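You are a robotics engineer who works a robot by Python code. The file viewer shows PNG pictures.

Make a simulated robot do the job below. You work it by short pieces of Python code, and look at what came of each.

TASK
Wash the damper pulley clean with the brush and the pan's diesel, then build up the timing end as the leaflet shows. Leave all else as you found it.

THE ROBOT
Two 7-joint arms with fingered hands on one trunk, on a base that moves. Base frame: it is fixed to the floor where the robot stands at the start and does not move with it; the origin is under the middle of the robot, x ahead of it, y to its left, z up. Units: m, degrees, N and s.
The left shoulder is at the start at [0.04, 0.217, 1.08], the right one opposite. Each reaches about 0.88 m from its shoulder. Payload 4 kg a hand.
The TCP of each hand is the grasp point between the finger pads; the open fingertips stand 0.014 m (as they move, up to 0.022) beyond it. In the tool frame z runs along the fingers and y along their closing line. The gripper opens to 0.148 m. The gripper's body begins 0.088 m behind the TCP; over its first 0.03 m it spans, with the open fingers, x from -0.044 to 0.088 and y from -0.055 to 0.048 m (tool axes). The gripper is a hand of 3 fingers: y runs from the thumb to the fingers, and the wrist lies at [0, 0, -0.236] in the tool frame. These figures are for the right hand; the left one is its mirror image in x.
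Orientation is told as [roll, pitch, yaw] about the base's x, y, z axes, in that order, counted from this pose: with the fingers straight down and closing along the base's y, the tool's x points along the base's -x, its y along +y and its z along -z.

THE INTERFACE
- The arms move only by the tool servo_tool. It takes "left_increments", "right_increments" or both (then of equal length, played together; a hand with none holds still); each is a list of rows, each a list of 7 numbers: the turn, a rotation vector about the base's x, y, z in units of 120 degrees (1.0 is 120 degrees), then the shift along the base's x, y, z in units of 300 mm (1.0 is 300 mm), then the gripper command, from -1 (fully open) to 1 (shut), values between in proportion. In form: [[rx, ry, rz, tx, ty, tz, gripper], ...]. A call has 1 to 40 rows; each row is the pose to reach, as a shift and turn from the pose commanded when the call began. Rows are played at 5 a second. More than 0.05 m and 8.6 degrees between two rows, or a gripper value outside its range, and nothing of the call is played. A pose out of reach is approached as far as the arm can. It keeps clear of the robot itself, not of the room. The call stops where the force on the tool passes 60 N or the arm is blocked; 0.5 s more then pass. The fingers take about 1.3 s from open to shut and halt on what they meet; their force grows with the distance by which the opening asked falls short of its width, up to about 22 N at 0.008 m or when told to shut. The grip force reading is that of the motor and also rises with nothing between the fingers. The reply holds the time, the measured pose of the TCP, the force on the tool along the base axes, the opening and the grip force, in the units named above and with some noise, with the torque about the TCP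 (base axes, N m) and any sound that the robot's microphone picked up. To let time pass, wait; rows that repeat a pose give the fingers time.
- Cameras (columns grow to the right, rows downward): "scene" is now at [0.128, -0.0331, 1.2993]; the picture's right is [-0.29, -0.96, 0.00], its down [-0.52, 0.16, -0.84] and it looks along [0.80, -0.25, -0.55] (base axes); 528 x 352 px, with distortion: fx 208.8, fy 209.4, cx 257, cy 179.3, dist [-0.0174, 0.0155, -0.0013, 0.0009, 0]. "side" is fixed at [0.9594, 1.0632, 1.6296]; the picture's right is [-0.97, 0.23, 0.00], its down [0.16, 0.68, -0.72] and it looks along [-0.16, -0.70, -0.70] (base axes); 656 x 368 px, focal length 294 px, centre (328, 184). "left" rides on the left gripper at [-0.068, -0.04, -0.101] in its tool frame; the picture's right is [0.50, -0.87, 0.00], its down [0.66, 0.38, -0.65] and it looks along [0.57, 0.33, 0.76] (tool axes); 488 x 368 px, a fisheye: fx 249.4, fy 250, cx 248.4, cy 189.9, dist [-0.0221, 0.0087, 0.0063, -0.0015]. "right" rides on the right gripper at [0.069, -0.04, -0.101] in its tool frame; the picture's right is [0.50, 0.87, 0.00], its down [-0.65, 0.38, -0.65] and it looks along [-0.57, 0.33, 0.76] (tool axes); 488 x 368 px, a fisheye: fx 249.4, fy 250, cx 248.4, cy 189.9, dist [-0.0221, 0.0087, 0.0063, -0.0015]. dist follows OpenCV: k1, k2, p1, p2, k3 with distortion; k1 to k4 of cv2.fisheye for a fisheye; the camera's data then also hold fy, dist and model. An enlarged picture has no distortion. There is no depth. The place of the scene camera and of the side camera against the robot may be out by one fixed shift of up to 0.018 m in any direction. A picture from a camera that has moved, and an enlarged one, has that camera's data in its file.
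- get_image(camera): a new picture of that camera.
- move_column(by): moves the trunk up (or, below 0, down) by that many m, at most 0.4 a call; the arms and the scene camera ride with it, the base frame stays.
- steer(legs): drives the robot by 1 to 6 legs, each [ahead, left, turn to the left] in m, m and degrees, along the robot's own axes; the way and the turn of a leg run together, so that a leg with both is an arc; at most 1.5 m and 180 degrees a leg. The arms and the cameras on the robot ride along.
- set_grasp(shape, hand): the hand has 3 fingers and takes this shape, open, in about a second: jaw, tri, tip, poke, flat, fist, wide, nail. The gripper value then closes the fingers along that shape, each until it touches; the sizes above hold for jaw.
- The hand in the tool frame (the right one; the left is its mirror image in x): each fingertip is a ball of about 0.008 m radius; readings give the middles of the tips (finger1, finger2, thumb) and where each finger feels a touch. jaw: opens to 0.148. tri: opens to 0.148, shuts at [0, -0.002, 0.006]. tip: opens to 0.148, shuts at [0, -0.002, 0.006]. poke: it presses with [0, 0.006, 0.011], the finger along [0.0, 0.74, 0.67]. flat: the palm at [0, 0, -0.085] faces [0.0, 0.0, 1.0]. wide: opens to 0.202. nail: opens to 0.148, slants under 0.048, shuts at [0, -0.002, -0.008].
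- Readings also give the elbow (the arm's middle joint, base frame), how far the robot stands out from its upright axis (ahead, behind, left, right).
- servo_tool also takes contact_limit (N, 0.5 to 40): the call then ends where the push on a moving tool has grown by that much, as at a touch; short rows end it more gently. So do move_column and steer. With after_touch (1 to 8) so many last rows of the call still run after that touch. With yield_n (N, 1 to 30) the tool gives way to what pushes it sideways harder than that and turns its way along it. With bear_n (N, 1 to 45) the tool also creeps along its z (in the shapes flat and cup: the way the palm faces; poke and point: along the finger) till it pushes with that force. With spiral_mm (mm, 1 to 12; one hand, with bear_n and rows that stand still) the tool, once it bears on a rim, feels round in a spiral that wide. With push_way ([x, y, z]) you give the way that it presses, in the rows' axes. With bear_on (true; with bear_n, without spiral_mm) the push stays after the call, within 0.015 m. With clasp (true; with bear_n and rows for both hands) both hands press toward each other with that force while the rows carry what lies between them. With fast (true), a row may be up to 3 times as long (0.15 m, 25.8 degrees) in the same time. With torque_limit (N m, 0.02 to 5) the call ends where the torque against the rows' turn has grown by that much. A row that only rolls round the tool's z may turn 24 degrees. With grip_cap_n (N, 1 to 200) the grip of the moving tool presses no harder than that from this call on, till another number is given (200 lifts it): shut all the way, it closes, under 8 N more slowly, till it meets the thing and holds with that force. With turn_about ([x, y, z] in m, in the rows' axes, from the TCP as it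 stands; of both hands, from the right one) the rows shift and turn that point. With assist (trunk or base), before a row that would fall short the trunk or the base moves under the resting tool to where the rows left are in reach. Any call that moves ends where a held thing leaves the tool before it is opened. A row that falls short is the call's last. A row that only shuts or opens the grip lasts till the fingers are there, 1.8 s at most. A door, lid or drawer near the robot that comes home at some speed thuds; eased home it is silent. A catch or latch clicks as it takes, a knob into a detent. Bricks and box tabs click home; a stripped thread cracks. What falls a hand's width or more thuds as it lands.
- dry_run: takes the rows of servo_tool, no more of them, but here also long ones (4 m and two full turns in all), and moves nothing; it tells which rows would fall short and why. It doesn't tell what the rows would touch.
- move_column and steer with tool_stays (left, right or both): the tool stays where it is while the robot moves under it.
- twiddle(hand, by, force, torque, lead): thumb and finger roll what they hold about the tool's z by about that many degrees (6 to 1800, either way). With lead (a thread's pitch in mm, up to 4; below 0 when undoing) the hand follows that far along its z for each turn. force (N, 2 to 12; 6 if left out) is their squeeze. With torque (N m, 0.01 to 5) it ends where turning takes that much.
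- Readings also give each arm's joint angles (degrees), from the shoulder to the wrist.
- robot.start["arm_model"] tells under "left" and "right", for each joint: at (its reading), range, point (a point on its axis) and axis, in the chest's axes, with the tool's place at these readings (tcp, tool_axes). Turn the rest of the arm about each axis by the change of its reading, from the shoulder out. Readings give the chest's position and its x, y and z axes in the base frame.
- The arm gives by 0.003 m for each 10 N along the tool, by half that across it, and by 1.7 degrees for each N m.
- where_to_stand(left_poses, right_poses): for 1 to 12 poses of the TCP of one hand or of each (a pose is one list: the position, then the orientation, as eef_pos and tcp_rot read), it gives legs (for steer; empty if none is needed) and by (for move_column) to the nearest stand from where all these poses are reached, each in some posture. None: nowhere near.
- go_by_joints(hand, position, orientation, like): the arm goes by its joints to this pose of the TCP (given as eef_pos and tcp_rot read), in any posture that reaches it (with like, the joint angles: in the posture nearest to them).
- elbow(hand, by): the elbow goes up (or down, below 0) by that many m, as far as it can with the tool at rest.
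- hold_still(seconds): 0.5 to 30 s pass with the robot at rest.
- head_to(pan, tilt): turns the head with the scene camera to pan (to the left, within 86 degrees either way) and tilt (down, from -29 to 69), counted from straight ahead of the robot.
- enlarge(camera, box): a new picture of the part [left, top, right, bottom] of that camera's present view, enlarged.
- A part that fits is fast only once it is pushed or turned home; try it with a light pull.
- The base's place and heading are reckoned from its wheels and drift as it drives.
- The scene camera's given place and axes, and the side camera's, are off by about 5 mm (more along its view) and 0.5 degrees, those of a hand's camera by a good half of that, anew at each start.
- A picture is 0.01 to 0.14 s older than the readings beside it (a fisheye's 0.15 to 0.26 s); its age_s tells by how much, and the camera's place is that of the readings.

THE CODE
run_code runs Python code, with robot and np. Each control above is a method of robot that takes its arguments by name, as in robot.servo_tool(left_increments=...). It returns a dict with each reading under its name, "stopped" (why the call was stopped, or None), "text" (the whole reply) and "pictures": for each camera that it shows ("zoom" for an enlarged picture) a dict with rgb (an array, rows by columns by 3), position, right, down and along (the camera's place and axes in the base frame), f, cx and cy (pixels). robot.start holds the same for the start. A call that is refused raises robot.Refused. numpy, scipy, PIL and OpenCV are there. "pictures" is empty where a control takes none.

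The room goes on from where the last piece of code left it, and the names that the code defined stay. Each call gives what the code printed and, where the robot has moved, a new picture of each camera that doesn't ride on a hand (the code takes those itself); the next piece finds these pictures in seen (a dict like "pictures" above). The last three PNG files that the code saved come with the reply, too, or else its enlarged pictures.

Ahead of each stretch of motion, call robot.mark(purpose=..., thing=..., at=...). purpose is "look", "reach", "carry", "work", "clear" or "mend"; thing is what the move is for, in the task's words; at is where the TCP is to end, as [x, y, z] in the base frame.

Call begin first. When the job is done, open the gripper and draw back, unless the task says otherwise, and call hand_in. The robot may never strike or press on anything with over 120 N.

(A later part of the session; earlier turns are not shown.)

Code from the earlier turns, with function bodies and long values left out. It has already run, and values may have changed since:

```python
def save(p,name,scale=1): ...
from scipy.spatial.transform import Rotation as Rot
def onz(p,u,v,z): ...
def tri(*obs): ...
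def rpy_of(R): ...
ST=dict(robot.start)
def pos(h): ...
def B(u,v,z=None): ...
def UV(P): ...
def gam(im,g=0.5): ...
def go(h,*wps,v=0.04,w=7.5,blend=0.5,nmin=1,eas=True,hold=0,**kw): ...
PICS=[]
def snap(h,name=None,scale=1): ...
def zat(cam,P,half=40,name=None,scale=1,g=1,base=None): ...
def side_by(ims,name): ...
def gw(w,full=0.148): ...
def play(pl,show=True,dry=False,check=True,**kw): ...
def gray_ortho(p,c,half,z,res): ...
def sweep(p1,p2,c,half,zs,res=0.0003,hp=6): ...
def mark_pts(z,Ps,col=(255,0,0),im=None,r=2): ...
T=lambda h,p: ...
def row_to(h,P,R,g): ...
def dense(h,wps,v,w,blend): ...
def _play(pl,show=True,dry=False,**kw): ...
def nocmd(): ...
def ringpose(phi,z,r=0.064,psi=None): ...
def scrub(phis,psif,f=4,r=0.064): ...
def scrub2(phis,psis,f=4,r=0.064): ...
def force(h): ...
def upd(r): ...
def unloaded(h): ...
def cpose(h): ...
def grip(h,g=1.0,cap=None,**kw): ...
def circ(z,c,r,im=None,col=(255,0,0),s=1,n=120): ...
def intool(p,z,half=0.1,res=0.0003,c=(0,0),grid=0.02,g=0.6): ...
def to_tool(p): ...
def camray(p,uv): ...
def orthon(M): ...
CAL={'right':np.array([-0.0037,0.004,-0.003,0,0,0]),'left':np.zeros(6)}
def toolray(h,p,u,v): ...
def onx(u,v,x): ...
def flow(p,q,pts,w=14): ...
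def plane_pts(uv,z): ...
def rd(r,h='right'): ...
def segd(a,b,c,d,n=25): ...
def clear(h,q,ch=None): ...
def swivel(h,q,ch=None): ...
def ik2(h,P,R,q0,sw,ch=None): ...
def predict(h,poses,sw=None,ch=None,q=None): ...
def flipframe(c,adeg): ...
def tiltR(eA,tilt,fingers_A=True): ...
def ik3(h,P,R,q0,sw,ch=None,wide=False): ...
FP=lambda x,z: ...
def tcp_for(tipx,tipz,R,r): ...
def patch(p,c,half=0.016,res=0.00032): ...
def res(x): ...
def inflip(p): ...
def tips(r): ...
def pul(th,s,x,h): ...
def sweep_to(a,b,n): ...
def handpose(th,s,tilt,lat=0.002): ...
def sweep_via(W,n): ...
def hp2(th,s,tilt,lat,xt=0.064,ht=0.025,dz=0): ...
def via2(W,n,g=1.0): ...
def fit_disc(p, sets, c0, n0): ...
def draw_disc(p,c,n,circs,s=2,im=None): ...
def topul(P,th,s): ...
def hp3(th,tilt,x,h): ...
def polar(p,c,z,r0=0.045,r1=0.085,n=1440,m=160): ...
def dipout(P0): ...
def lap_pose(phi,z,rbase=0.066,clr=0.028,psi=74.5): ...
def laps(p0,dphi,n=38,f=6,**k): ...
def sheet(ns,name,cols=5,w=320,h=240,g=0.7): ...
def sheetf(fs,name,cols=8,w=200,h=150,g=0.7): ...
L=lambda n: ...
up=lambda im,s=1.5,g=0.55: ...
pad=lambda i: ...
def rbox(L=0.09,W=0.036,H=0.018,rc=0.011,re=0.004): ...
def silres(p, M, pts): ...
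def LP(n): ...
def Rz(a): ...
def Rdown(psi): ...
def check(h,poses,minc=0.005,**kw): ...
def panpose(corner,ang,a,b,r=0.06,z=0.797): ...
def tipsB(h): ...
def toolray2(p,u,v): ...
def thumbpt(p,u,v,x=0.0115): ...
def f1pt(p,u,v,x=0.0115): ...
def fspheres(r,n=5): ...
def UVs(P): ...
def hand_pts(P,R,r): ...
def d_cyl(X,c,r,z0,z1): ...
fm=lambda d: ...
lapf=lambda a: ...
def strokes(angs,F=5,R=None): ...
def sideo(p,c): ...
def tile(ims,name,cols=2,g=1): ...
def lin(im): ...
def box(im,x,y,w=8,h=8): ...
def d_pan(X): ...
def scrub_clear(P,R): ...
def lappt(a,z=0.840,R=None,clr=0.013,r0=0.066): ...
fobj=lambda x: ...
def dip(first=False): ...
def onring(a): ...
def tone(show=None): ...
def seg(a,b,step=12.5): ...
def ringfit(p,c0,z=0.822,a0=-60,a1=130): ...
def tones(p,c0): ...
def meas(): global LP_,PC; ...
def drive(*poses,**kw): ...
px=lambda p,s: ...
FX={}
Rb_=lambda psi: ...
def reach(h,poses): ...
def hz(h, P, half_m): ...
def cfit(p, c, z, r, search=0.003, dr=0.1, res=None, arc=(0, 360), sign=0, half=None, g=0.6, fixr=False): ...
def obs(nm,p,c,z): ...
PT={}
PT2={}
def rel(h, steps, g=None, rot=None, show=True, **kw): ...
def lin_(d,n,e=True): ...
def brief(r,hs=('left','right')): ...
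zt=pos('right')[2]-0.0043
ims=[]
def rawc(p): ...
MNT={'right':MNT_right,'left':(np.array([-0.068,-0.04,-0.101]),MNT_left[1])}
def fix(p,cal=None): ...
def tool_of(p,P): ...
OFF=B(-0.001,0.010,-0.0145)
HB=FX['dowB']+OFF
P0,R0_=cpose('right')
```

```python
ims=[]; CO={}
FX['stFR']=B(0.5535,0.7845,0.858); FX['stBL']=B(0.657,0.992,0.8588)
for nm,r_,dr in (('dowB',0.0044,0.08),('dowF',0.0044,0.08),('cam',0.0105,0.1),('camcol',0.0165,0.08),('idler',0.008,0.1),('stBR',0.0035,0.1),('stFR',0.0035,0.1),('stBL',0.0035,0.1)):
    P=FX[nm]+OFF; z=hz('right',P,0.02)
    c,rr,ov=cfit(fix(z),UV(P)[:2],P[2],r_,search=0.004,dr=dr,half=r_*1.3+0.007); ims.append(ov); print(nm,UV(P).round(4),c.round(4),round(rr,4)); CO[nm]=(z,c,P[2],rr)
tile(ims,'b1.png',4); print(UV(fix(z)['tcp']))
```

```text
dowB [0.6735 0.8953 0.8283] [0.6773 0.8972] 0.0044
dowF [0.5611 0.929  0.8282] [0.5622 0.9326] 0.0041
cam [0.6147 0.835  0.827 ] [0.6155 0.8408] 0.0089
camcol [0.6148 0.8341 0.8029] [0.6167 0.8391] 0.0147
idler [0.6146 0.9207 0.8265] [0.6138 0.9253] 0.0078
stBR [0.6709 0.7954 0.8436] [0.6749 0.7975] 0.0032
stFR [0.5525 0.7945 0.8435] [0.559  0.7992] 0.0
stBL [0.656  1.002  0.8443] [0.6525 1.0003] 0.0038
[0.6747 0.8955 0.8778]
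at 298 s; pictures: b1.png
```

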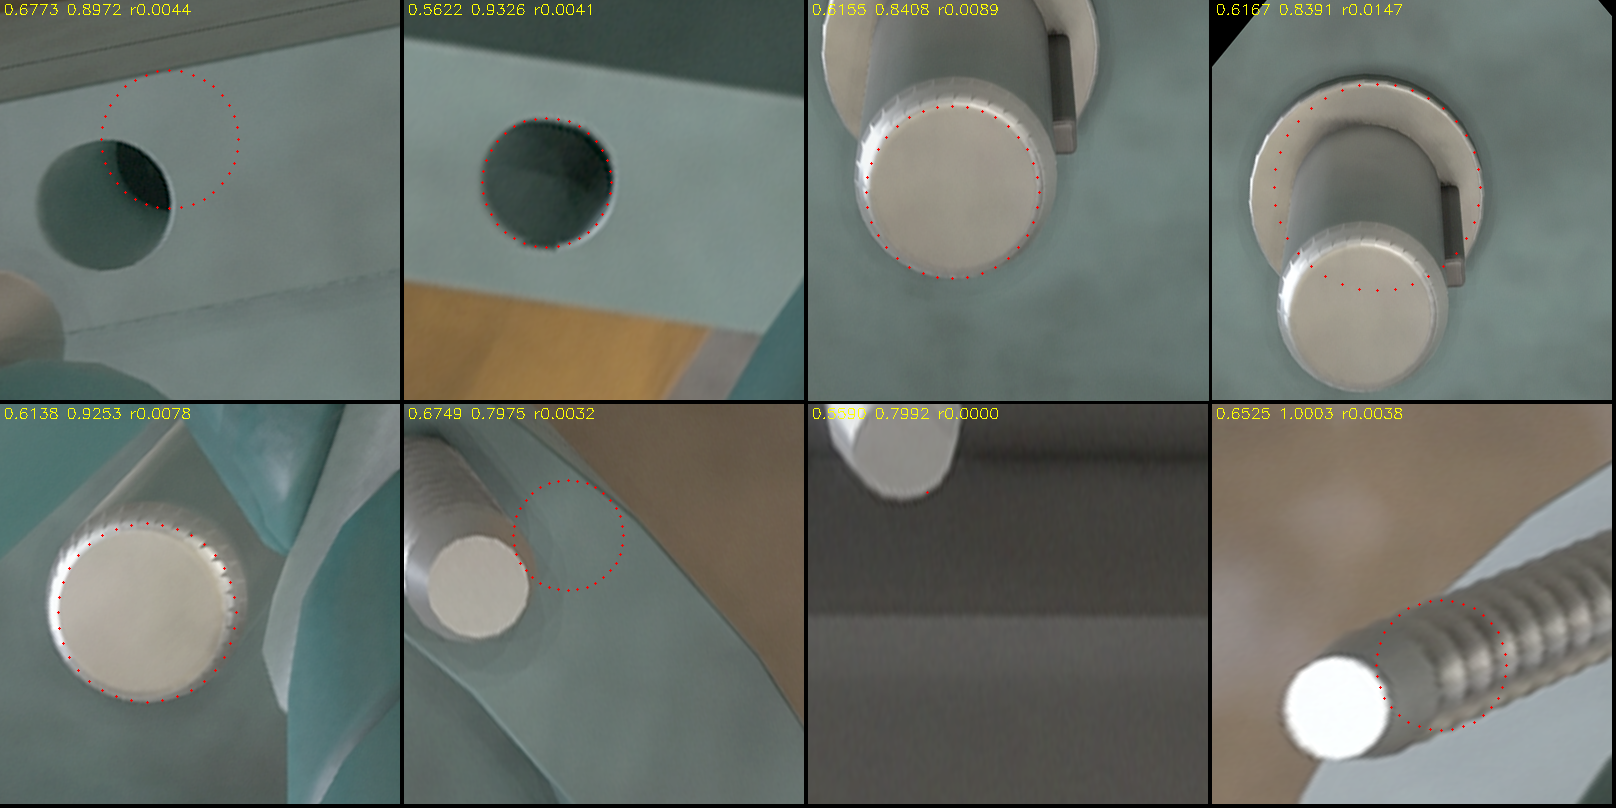

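```python
ims=[]
ini={'dowB':((0.6731,0.9013),0.0042),'dowF':((0.5622,0.9324),0.0042),'cam':((0.6158,0.8410),0.0086),'camcol':((0.6156,0.8406),0.0165),'idler':((0.6136,0.9258),0.0074),'stBR':((0.6720,0.8025),0.003),'stFR':((0.5628,0.8005),0.003),'stBL':((0.650,1.0064),0.003)}
for nm,(c0,r_) in ini.items():
    z,_,zz,_=CO[nm]
    if nm=='stFR': z=hz('right',B(*c0,zz),0.02)
    c,rr,ov=cfit(fix(z),c0,zz,r_,search=0.0008,dr=0.03,half=r_*1.3+0.004); ims.append(ov); print(nm,c.round(4),round(rr,4)); CO[nm]=(z,c,zz,rr)
tile(ims,'b1.png',4)
```

```text
dowB [0.6732 0.9014] 0.0042
dowF [0.5622 0.9326] 0.0041
cam [0.6155 0.8408] 0.0089
camcol [0.6152 0.8407] 0.0166
idler [0.6141 0.9259] 0.0079
stBR [0.672  0.8027] 0.0029
stFR [0.5615 0.8006] 0.0029
stBL [0.65   1.0064] 0.0029
at 298 s; pictures: b1.png
```

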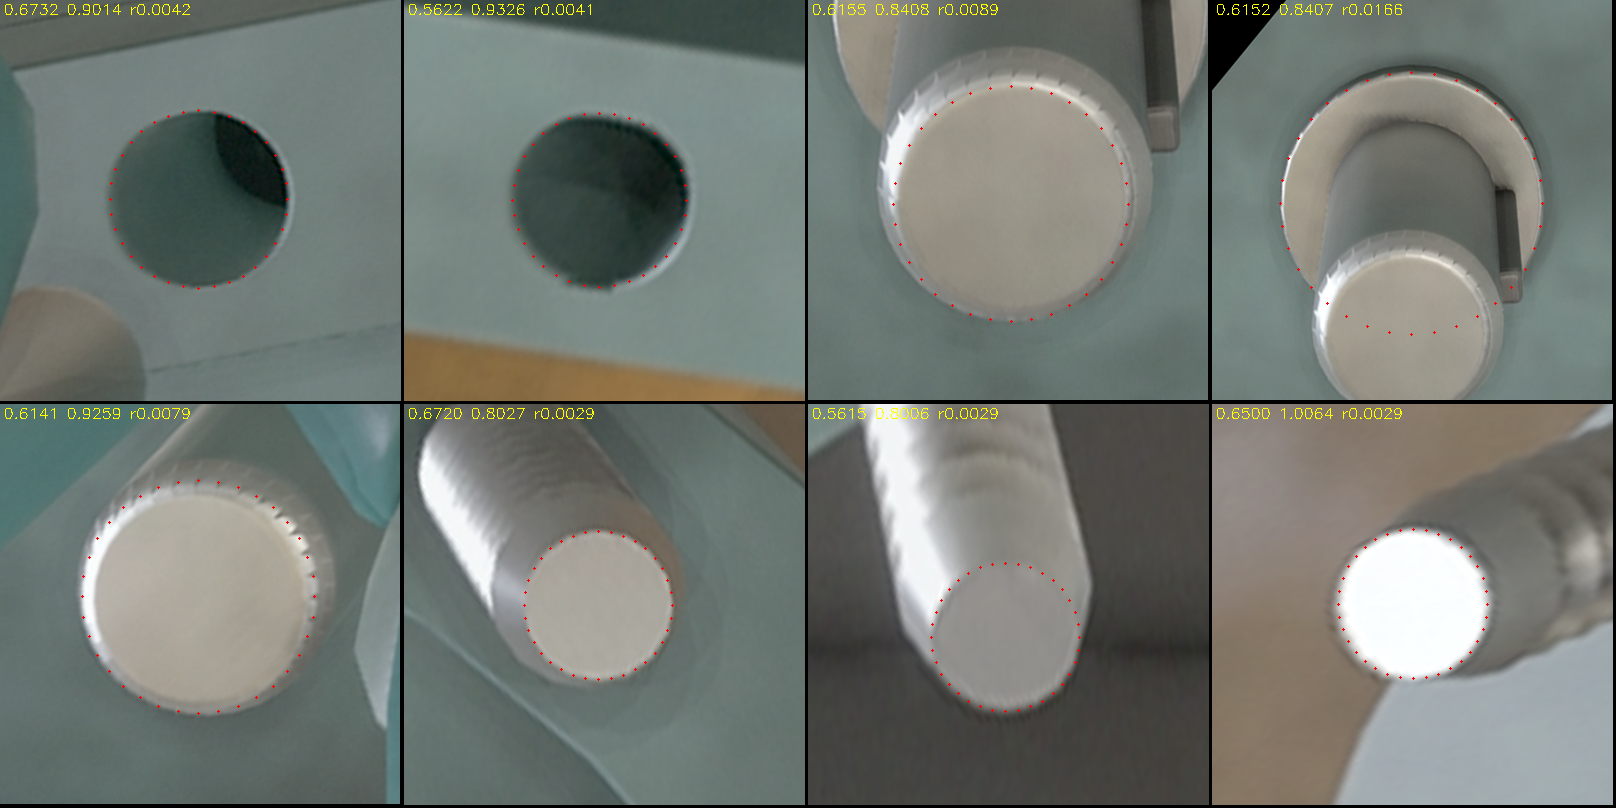

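```python
d=B(-0.0026,0.0053,0)
r=rel('right',[d*0.6+[0,0,-0.005],d+[0,0,-0.012],d+[0,0,-0.018],d+[0,0,-0.0205],d+[0,0,-0.0205]])
zs_=zat('side',FX['dowB']+[0,0,0.012],(14,9),'b1.png',1.2,g=0.7); zc_=zat('scene',FX['dowB']+[0,0,0.01],(15,10),'b3.png',1.5,g=0.7)
def remeasure(h,names,search=0.002):
    out={}
    for nm in names:
        _,c0,zz,r_=CO[nm]; z=hz(h,B(*c0,zz),0.02); c,rr,ov=cfit(fix(z),c0,zz,r_,search=search,dr=0.02,half=r_*1.3+0.004); out[nm]=(z,c,zz,rr,ov); print(nm,'shift',(c-c0).round(4),'r',round(rr,4))
    print('tcp',UV(fix(z)['tcp']).round(4)); return out
o=remeasure('right',['camcol','stBR','stFR']); tile([v[4] for v in o.values()],'b2.png',3)
```

```text
t=298.9 stop=None
 right uvz=[0.6719 0.9001 0.8586] rot=[-0.3, 0.0, 84.6] F=[0.0, -0.1, -0.1] T=[0.01, 0.03, -0.01] w=0.0115 gf=10.0 el=[0.62 0.63 1.14]
   touch=[[0.0031, 0.0007, 0.0037], [-0.0041, 0.0008, 0.0037], [-0.0014, -0.0045, 0.0039]]
camcol shift [-0.002  -0.0055] r 0.0166
stBR shift [ 0.0013 -0.0018] r 0.0027
stFR shift [ 0.002  -0.0022] r 0.0027
tcp [0.6709 0.8999 0.8589]
at 299 s; pictures: scene, side, b1.png, b3.png, b2.png
```

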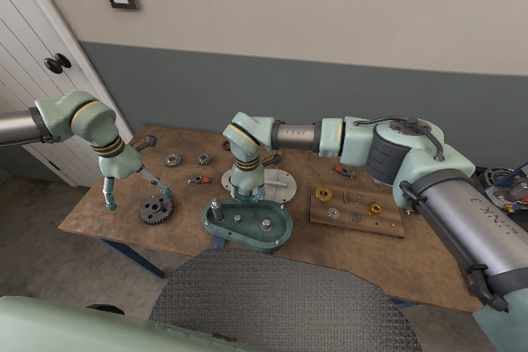

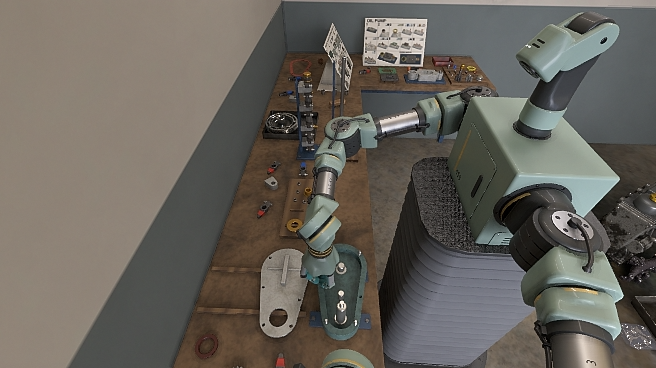

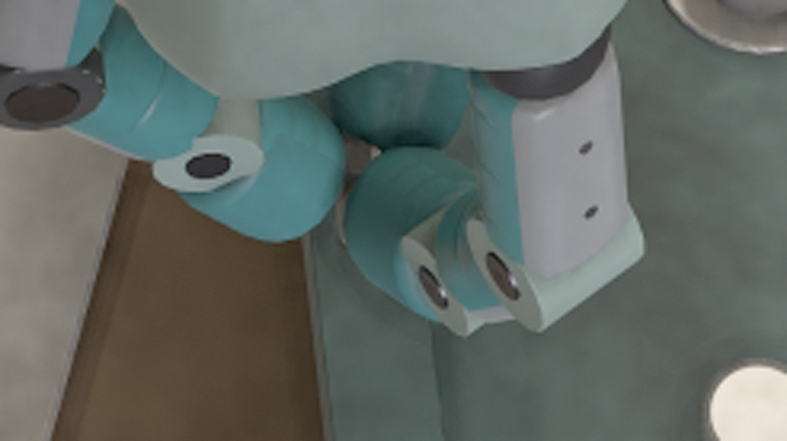

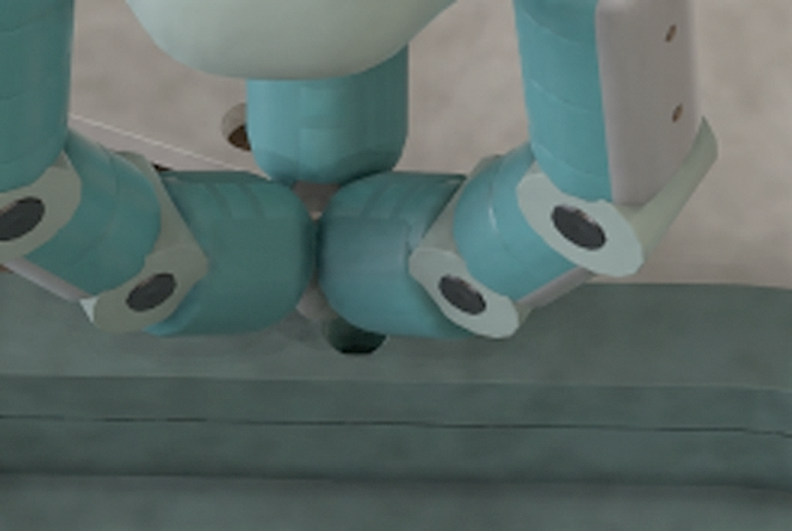

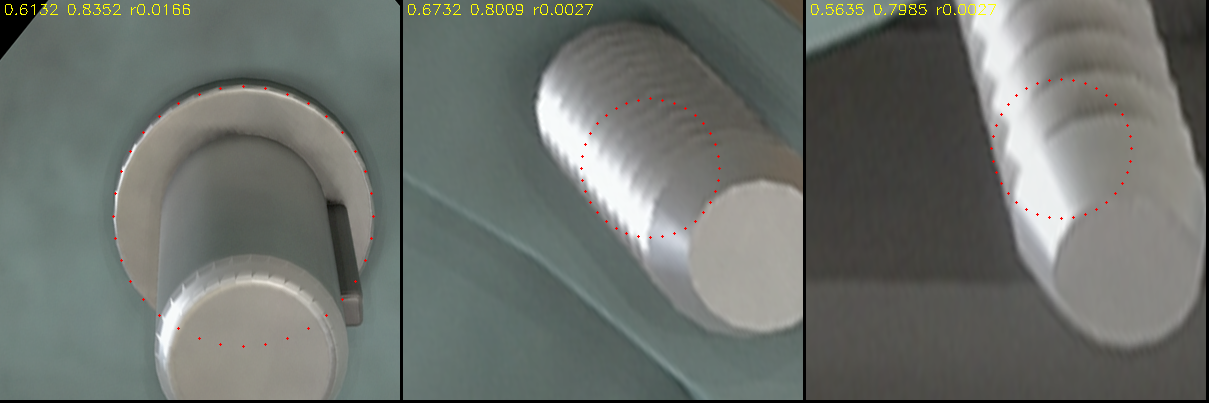

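```python
for nm in CO: z,c,zz,rr=CO[nm]; CO[nm]=(z,c+[-0.002,-0.0055],zz,rr)
o=remeasure('right',['camcol','cam','stBR','stFR','dowF','stBL'],search=0.0012); tile([v[4] for v in o.values()],'b2.png',3)
print([z['age_s'] for z,*_ in o.values()])
```

```text
camcol shift [-0. -0.] r 0.0167
cam shift [0.0002 0.0001] r 0.0089
stBR shift [-0.0002 -0.0007] r 0.0029
stFR shift [-0.0008  0.0008] r 0.0029
dowF shift [0.0011 0.0012] r 0.0041
stBL shift [ 0.0028 -0.0006] r 0.0029
tcp [0.6709 0.8999 0.8589]
[0.226, 0.226, 0.226, 0.226, 0.226, 0.226]
at 299 s; pictures: b2.png
```

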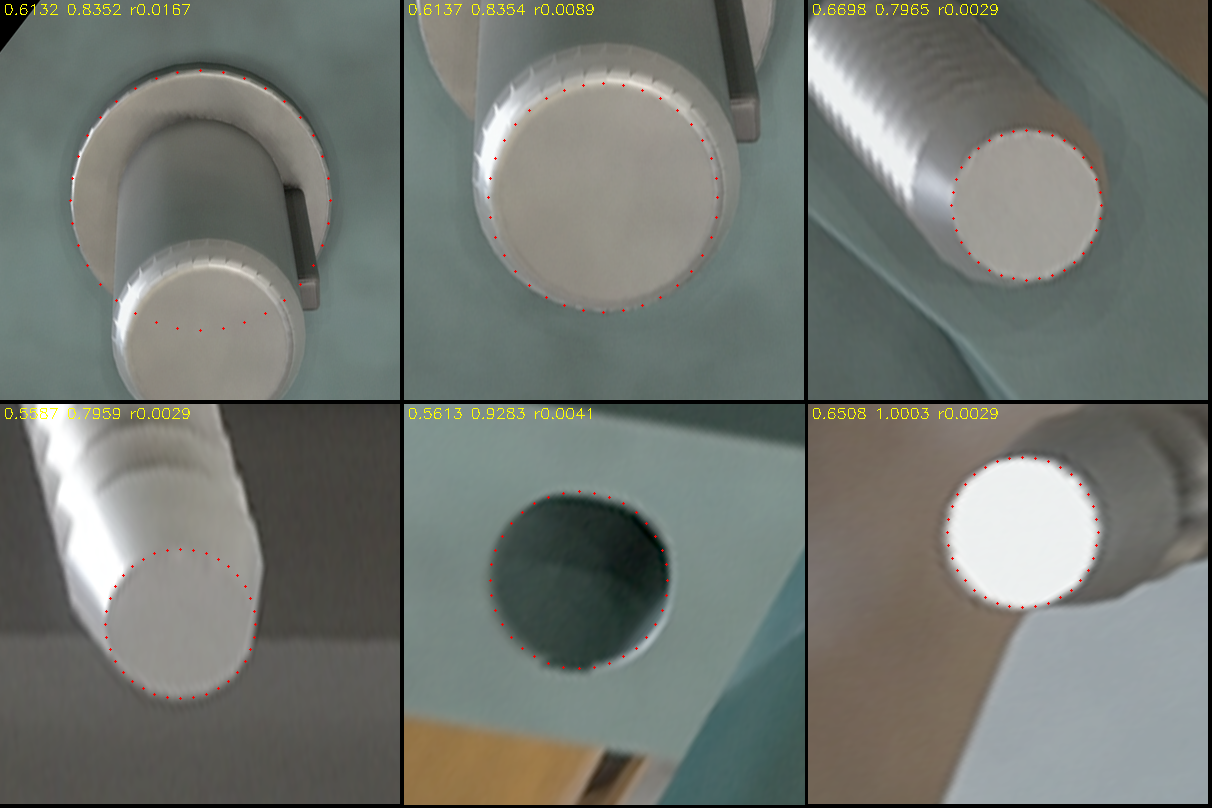

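```python
d=B(0.0007,-0.0051,0)
r=rel('right',[d*0.6,d,d,d,d])
zs_=zat('side',FX['dowB']+[0,0,0.012],(14,9),'b1.png',1.2,g=0.7); zc_=zat('scene',FX['dowB']+[0,0,0.01],(15,10),'b3.png',1.5,g=0.7)
for nm,v in o.items(): CO[nm]=v[:4]
o=remeasure('right',['camcol','cam','stBR','stFR','dowF','stBL'],search=0.0012); tile([v[4] for v in o.values()],'b2.png',3)
```

```text
t=299.9 stop=None
 right uvz=[0.6726 0.8959 0.858 ] rot=[-0.3, 0.0, 84.6] F=[0.07, 0.21, -0.3] T=[0.01, 0.01, 0.02] w=0.0115 gf=10.2 el=[0.62 0.62 1.15]
   touch=[[0.0027, -0.0005, 0.0039], [-0.0043, 0.001, 0.0036], [-0.0011, -0.0053, 0.0035]]
camcol shift [-0.0001  0.0005] r 0.0168
cam shift [-0.0002  0.0005] r 0.009
stBR shift [0.0001 0.0002] r 0.0029
stFR shift [-0.0008  0.0001] r 0.0029
dowF shift [-0.0006  0.001 ] r 0.0042
stBL shift [-0.0002  0.0018] r 0.003
tcp [0.6723 0.8964 0.8578]
at 300 s; pictures: scene, side, b1.png, b3.png, b2.png
```

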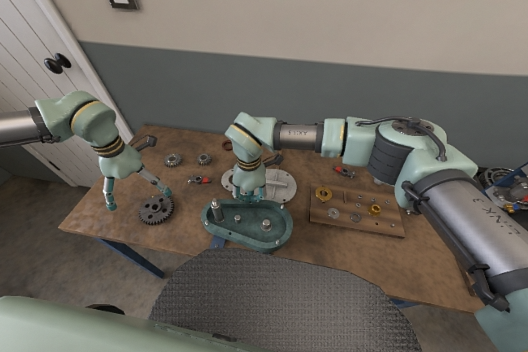

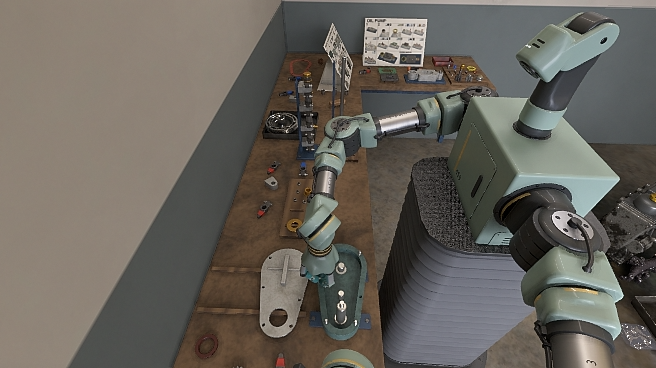

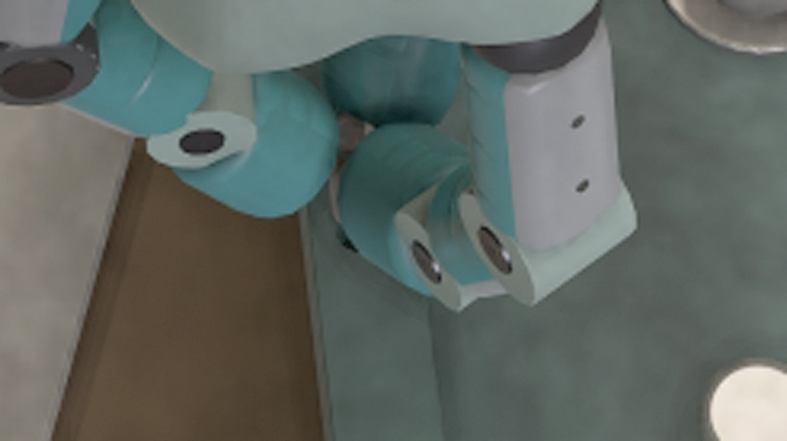

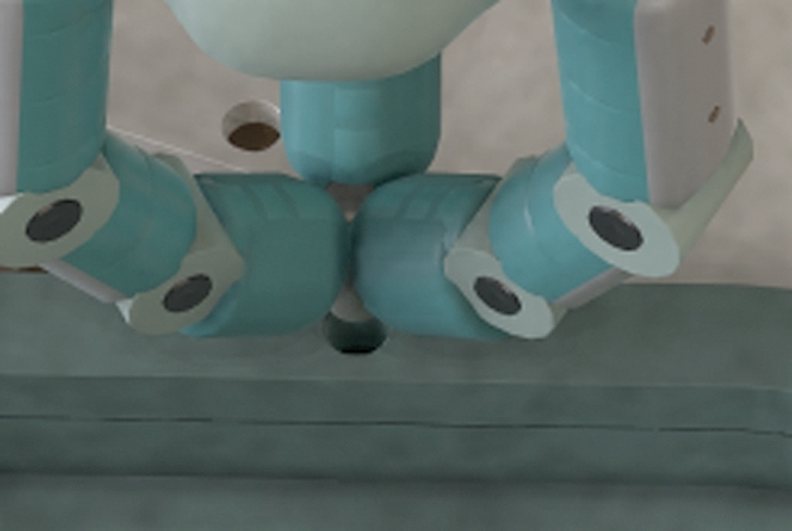

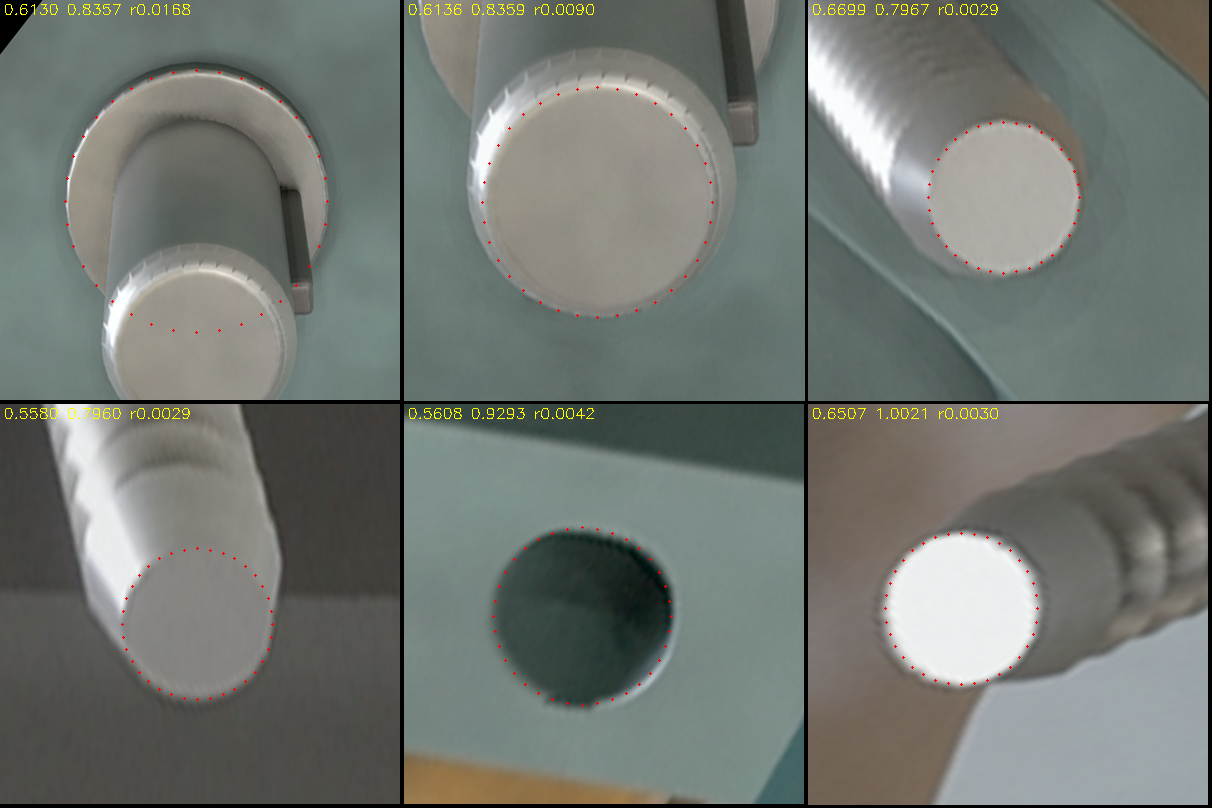

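```python
robot.mark(purpose='work',thing='dowel',at=list(B(0.6725,0.8955,0.843)))
r=rel('right',[[0,0,-z] for z in np.arange(0.002,0.0181,0.002)],contact_limit=3)
zc_=zat('scene',FX['dowB']+[0,0,0.01],(15,10),'b3.png',1.5,g=0.7)
```

```text
t=301.9 stop=stopped in row 7 (right hand): the force on the tool changed by as much as 
 right uvz=[0.6733 0.898  0.8492] rot=[-0.3, 0.0, 84.6] F=[0.4, -0.4, 0.4] T=[0.0, -0.01, -0.02] w=0.0116 gf=10.1 el=[0.62 0.62 1.14]
   touch=[[0.0035, 0.0016, 0.0045], [-0.0033, 0.0017, 0.0035], [-0.0011, -0.0052, 0.0037]]
at 302 s; pictures: scene, side, b3.png
```

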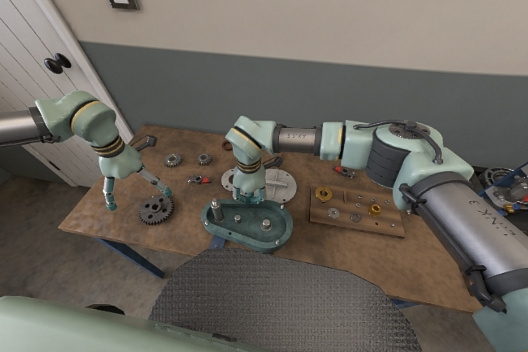

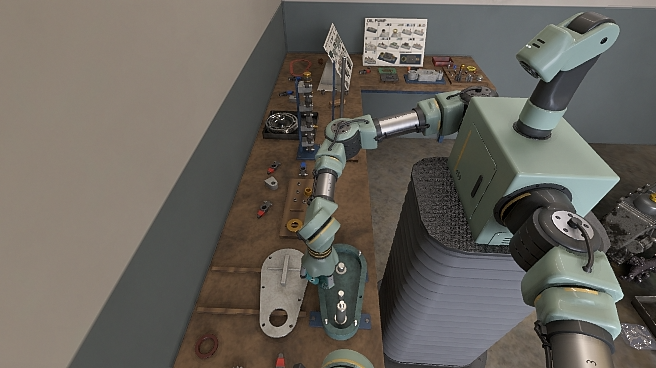

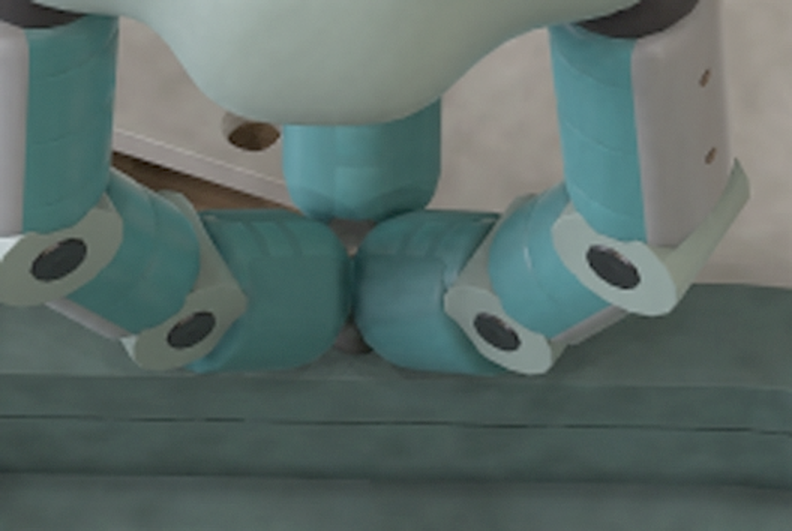

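```python
r=rel('right',[[0,0,-z] for z in np.arange(0.001,0.0071,0.001)],contact_limit=7)
print(ST['right_fingertips'])
zc_=zat('scene',FX['dowB']+[0,0,0.01],(15,10),'b3.png',1.5,g=0.7)
zs_=zat('side',FX['dowB']+[0,0,0.012],(14,9),'b1.png',1.2,g=0.7)
```

```text
t=304.3 stop=stopped in row 7 (right hand): the force on the tool changed by as much as 
 right uvz=[0.6724 0.8948 0.8463] rot=[-0.3, 0.0, 84.6] F=[-1.2, 0.2, 3.0] T=[0.0, 0.02, 0.01] w=0.0115 gf=10.0 el=[0.62 0.62 1.13]
   touch=[[0.0036, 0.0009, 0.0039], [-0.0039, 0.0011, 0.0045], [-0.0013, -0.0044, 0.0036]]
[[0.0065, 0.0043, 0.0048], [-0.008, 0.0054, 0.0037], [-0.0005, -0.0109, 0.0046]]
at 304 s; pictures: scene, side, b3.png, b1.png
```

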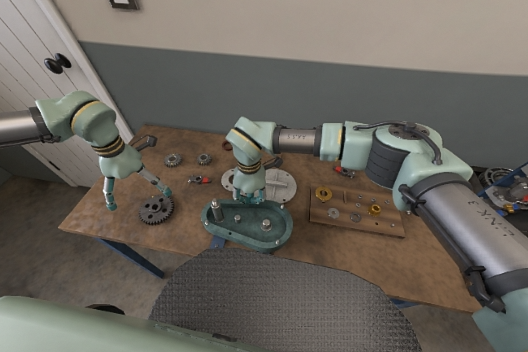

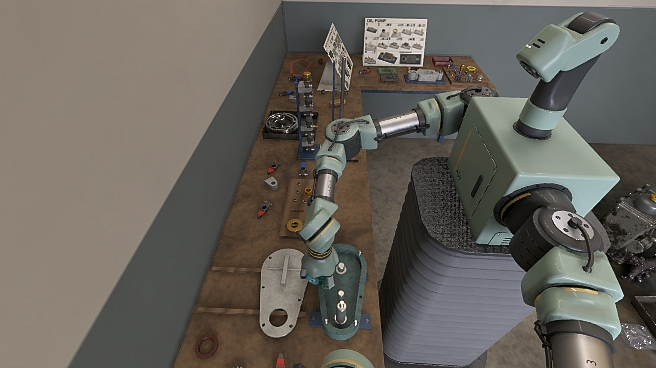

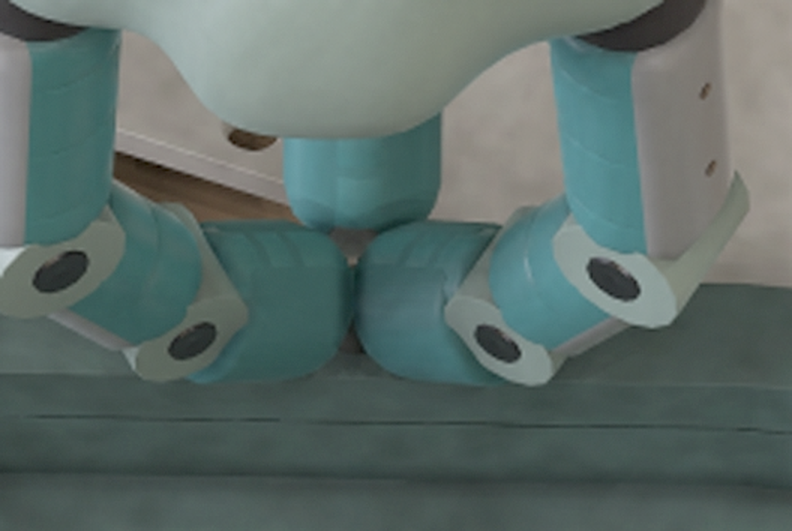

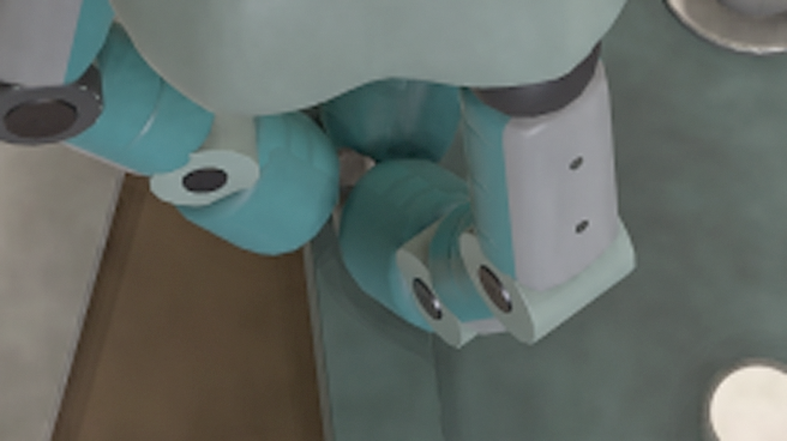

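```python
r=rel('right',[[0,0,-z] for z in np.arange(0.001,0.0061,0.001)],contact_limit=9)
print(ST['right_fingertips'])
r=rel('right',[[0,0,0.001],[0,0,0.002],[0,0,0.006],[0,0,0.011],[0,0,0.013],[0,0,0.013],[0,0,0.013],[0,0,0.013]],g=[gw(0.016),gw(0.024)]+[gw(0.024)]*6)
zc_=zat('scene',FX['dowB']+[0,0,0.01],(15,10),'b3.png',1.5,g=0.7)
z=hz('right',B(0.6725,0.8955,0.835),0.015); save(gam(z['rgb'],0.7),'b1.png',1.5)
```

```text
t=305.6 stop=None
 right uvz=[0.6728 0.8966 0.8451] rot=[-0.4, -0.2, 84.7] F=[-1.7, -0.4, 9.5] T=[-0.01, 0.04, 0.05] w=0.0122 gf=10.2 el=[0.62 0.63 1.14]
   touch=[[0.0031, 0.0, 0.0043], [-0.0029, 0.002, 0.0035], [-0.0013, -0.005, 0.0027]]
[[0.0062, 0.0053, 0.0039], [-0.008, 0.0054, 0.0037], [-0.0005, -0.0103, 0.0032]]
t=307.3 stop=None
 right uvz=[0.6736 0.8947 0.8528] rot=[-0.3, -0.1, 84.6] F=[0.35, -0.08, -0.06] T=[0.03, -0.01, 0.02] w=0.025 gf=0.0 el=[0.62 0.62 1.14]
at 307 s; pictures: scene, side, b3.png, b1.png
```

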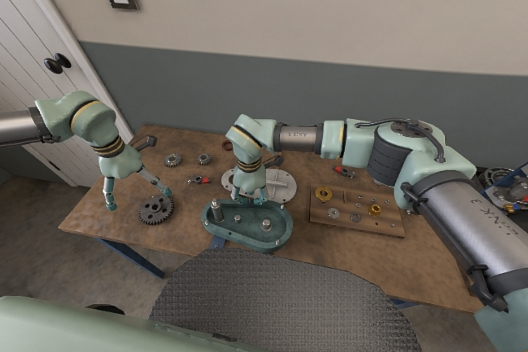

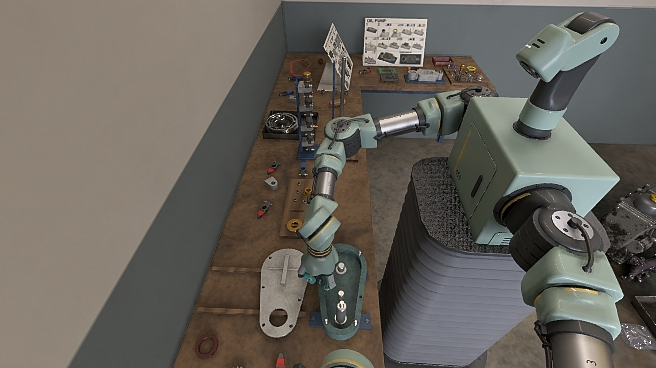

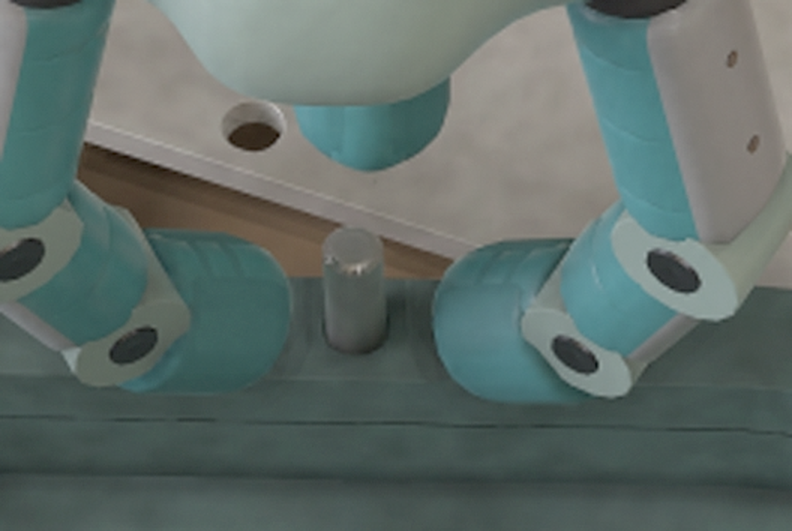

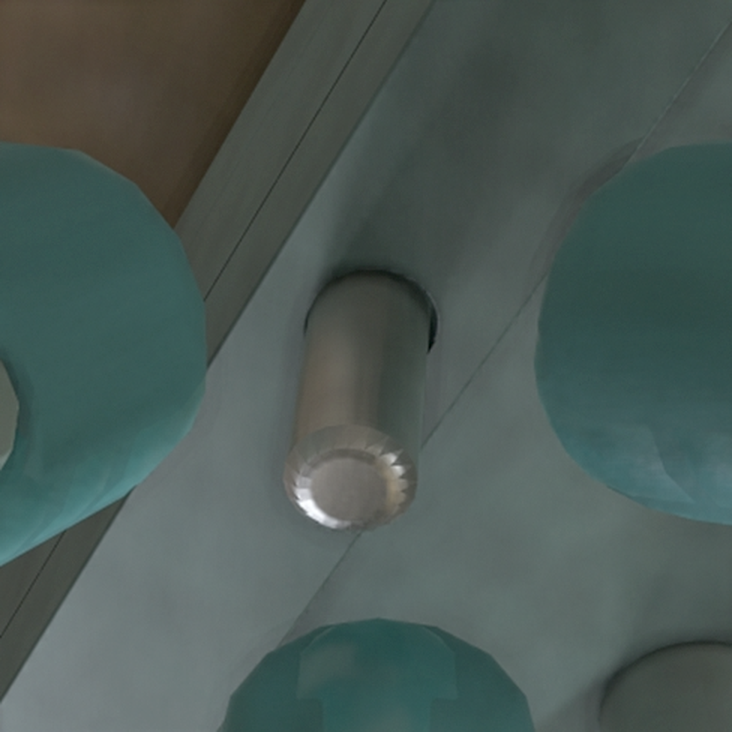

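```python
zf_=fix(z); Hh=onz(zf_,*px((371,325),1.5),0.8283); Hs=onz(zc_,*px((355,329),1.5),0.8283+0.0145)
zc2=dict(zc_); zc2['position']=np.array(zc_['position'])+(Hh-Hs)
Pt,e=tri((zf_,*px((347,486),1.5)),(zc2,*px((352,247),1.5))); print('hole',UV(Hh).round(4),'top-hole',UV(Pt-Hh).round(4),e,'tool',tool_of(z,Pt).round(4),'tcp',UV(zf_['tcp']).round(4)); print(UV(zc_['position']))
```

```text
hole [0.672  0.8957 0.8283] top-hole [0.0011 0.0002 0.018 ] [0.0001, 0.0001] tool [-0.0006 -0.0007  0.0065] tcp [0.6725 0.8952 0.8528]
[0.339  0.8032 1.3951]
at 307 s; pictures: none, as the robot has not moved
```

```python
d=B(-0.0003,0.0,0)
r=rel('right',[d+[0,0,0.006],d+[0,0,0.012],d+[0,0,0.013],d+[0,0,0.013]],g=[gw(0.024),gw(0.02),1.0,1.0],grip_cap_n=200)
print(ST['right_fingertips'])
r=rel('right',[[0,0,-z] for z in np.arange(0.002,0.0221,0.002)],contact_limit=20)
print(ST['right_fingertips'])
zc_=zat('scene',FX['dowB']+[0,0,0.01],(15,10),'b3.png',1.5,g=0.7)
```

```text
t=308.7 stop=None
 right uvz=[0.672  0.8953 0.8659] rot=[-0.3, -0.1, 84.6] F=[-0.4, 0.2, -0.5] T=[0.02, 0.0, 0.0] w=0.0 gf=6.0 el=[0.62 0.62 1.15]
[[0.0073, 0.0037, 0.007], [-0.0087, 0.0036, 0.0069], [-0.0001, -0.0082, 0.0071]]
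t=311.5 stop=None
 right uvz=[0.6715 0.8963 0.8509] rot=[-0.7, -0.3, 84.5] F=[1.0, -1.7, 16.5] T=[-0.04, -0.08, 0.01] w=0.0 gf=4.6 el=[0.62 0.63 1.14]
   touch=[None, None, [0.0, -0.0022, 0.0097]]
  heard: snap
[[0.0063, 0.0057, 0.0072], [-0.006, 0.0049, 0.0066], [-0.0004, -0.0049, 0.0065]]
at 312 s; pictures: scene, side, b3.png
```

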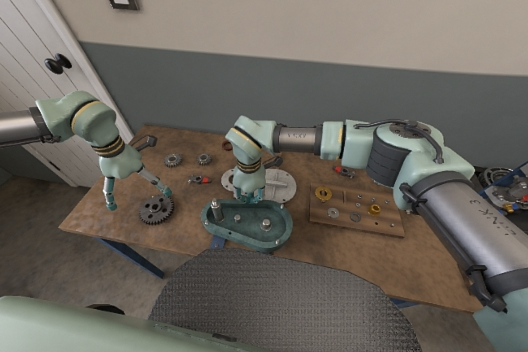

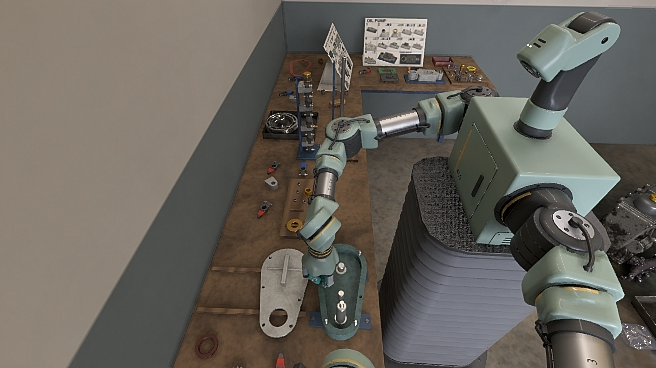

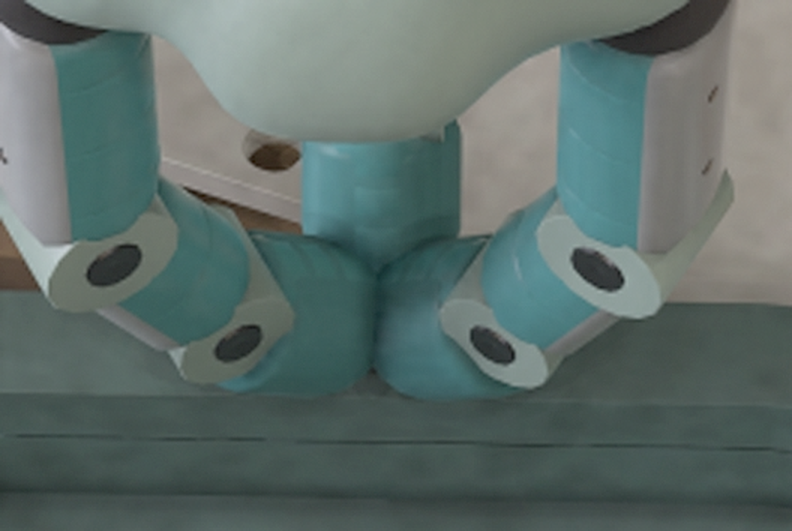

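```python
Pd2=B(0.6998,0.449,0.7912)
robot.mark(purpose='reach',thing='dowel',at=list(Pd2))
nocmd(); P0,R0_=cpose('right')
r=go('right',(P0+B(0,-0.01,0.04),R0_,gw(0.02)),(Pd2+B(0,0.1,0.07),Rb_(50),gw(0.03)),(Pd2+[0,0,0.035],Rb_(30),gw(0.03)),(Pd2+[0,0,0.02],Rb_(30),gw(0.03)),v=0.045,hold=3)
def locate(h,c0,zz,r_,search=0.003,dr=0.03,**kw):
    z=hz(h,B(*c0,zz),max(0.02,r_*1.4)); zf=fix(z); c,rr,ov=cfit(zf,c0,zz,r_,search=search,dr=dr,half=r_*1.3+search+0.002,**kw)
    d=B(*c,zz)-zf['tcp']; print('at',c.round(4),'r %.4f'%rr,'from tcp uvz',UV(d).round(4),'tool',(zf['Rt'].T@d).round(4))
    return dict(z=z,zf=zf,c=c,r=rr,ov=ov,d=d,P=B(*c,zz))
m=locate('right',(0.6998,0.449),0.7873,0.004); tile([m['ov']],'b1.png',1)
zc_=zat('scene',FX['dowB']+[0,0,0.01],(15,10),'b3.png',1.5,g=0.7)
```

```text
t=315.0 stop=None
 right uvz=[0.7017 0.448  0.8085] rot=[0.5, 0.4, 14.6] F=[0.26, -0.27, 0.02] T=[0.01, 0.0, 0.01] w=0.0304 gf=0.0 el=[0.48 0.28 1.13]
at [0.7005 0.4487] r 0.0040 from tcp uvz [-0.0008  0.0017 -0.0231] tool [-0.0003  0.0018  0.0231]
at 315 s; pictures: scene, side, b1.png, b3.png
```

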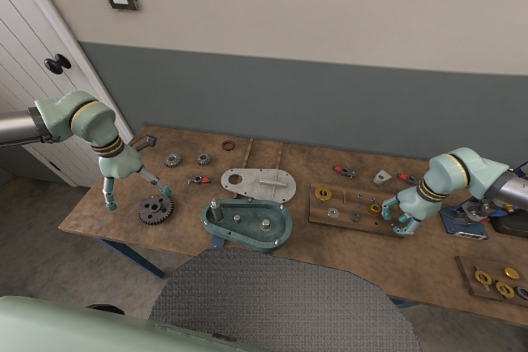

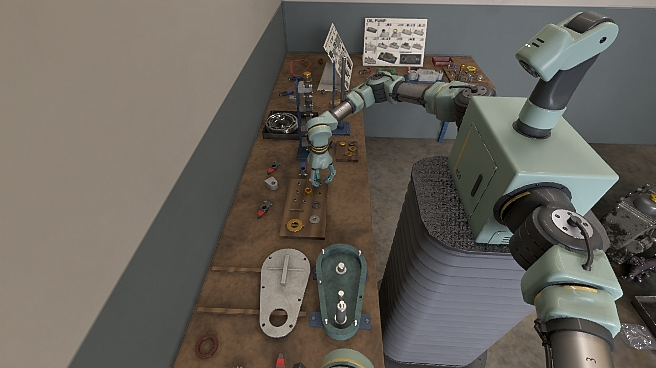

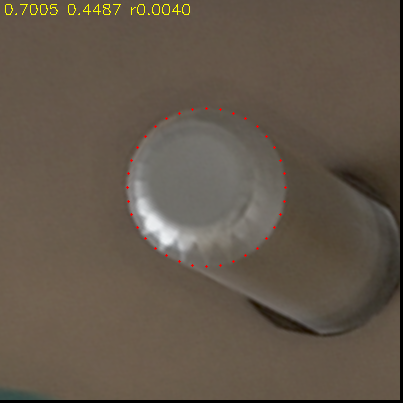

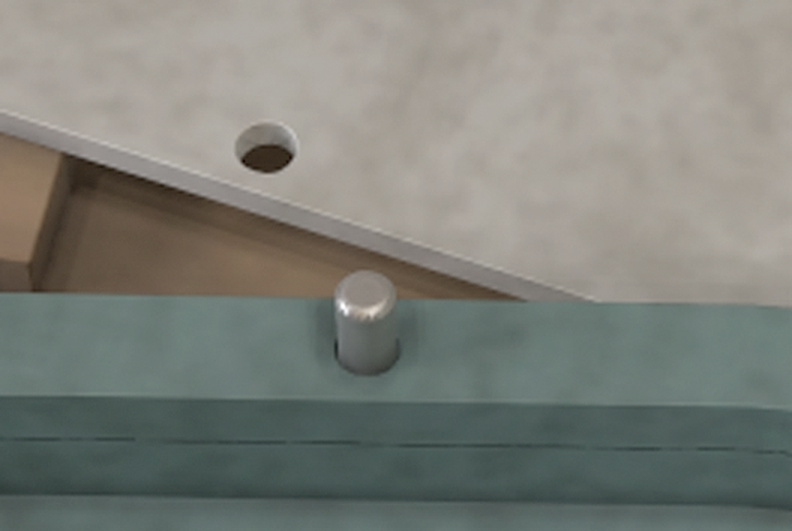

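```python
GC=np.array([-0.0005,-0.001,0])
d=m['d']-m['zf']['Rt']@GC; d[2]=0
r=rel('right',[d*0.7+[0,0,-0.005],d+[0,0,-0.011],d+[0,0,-0.016],d+[0,0,-0.0183],d+[0,0,-0.0183]],g=[gw(0.026),gw(0.022),gw(0.022),gw(0.02),gw(0.016)],show=False)
r=rel('right',[[0,0,0]]*3,g=[gw(0.006),gw(0.0),gw(0.0)],grip_cap_n=10)
HF=B(0.5610,0.9290,0.8283)
robot.mark(purpose='carry',thing='dowel',at=list(HF+[0,0,0.021]))
r=rel('right',[[0,0,z] for z in (0.004,0.011,0.022)],show=False)
nocmd(); P0,R0_=cpose('right')
r=go('right',(P0+B(0,0.02,0.04),R0_),(HF+B(0.01,-0.15,0.06),Rb_(85)),(HF+B(0,-0.02,0.055),Rb_(104)),(HF+[0,0,0.05],Rb_(104)),v=0.04,hold=4)
m=locate('right',UV(HF)[:2],0.8283,0.0042); tile([m['ov']],'b1.png',1)
zc_=zat('scene',FX['dowF']+[0,0,0.025],(18,12),'b3.png',1.5,g=0.7); zs_=zat('side',FX['dowF']+[0,0,0.025],(18,12),'b2.png',1.2,g=0.7)
```

```text
t=317.7 stop=None
 right uvz=[0.6989 0.4506 0.7901] rot=[0.5, 0.4, 14.7] F=[-0.11, -0.25, 0.43] T=[0.04, 0.03, -0.02] w=0.0139 gf=10.2 el=[0.49 0.29 1.11]
   touch=[[0.0032, 0.0002, 0.0042], [-0.0037, -0.0005, 0.004], [-0.0004, -0.0063, 0.0042]]
t=323.0 stop=None
 right uvz=[0.5622 0.9292 0.8783] rot=[-0.3, -0.2, 88.2] F=[0.12, -0.08, -0.31] T=[-0.01, 0.03, -0.01] w=0.0144 gf=9.7 el=[0.61 0.65 1.15]
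   touch=[[0.0029, -0.0012, 0.0041], [-0.0037, -0.0009, 0.0044], [-0.0014, -0.0073, 0.0042]]
at [0.5591 0.9301] r 0.0042 from tcp uvz [-0.0022  0.0004 -0.0504] tool [-0.0007  0.0023  0.0504]
at 323 s; pictures: scene, side, b1.png, b3.png, b2.png
```

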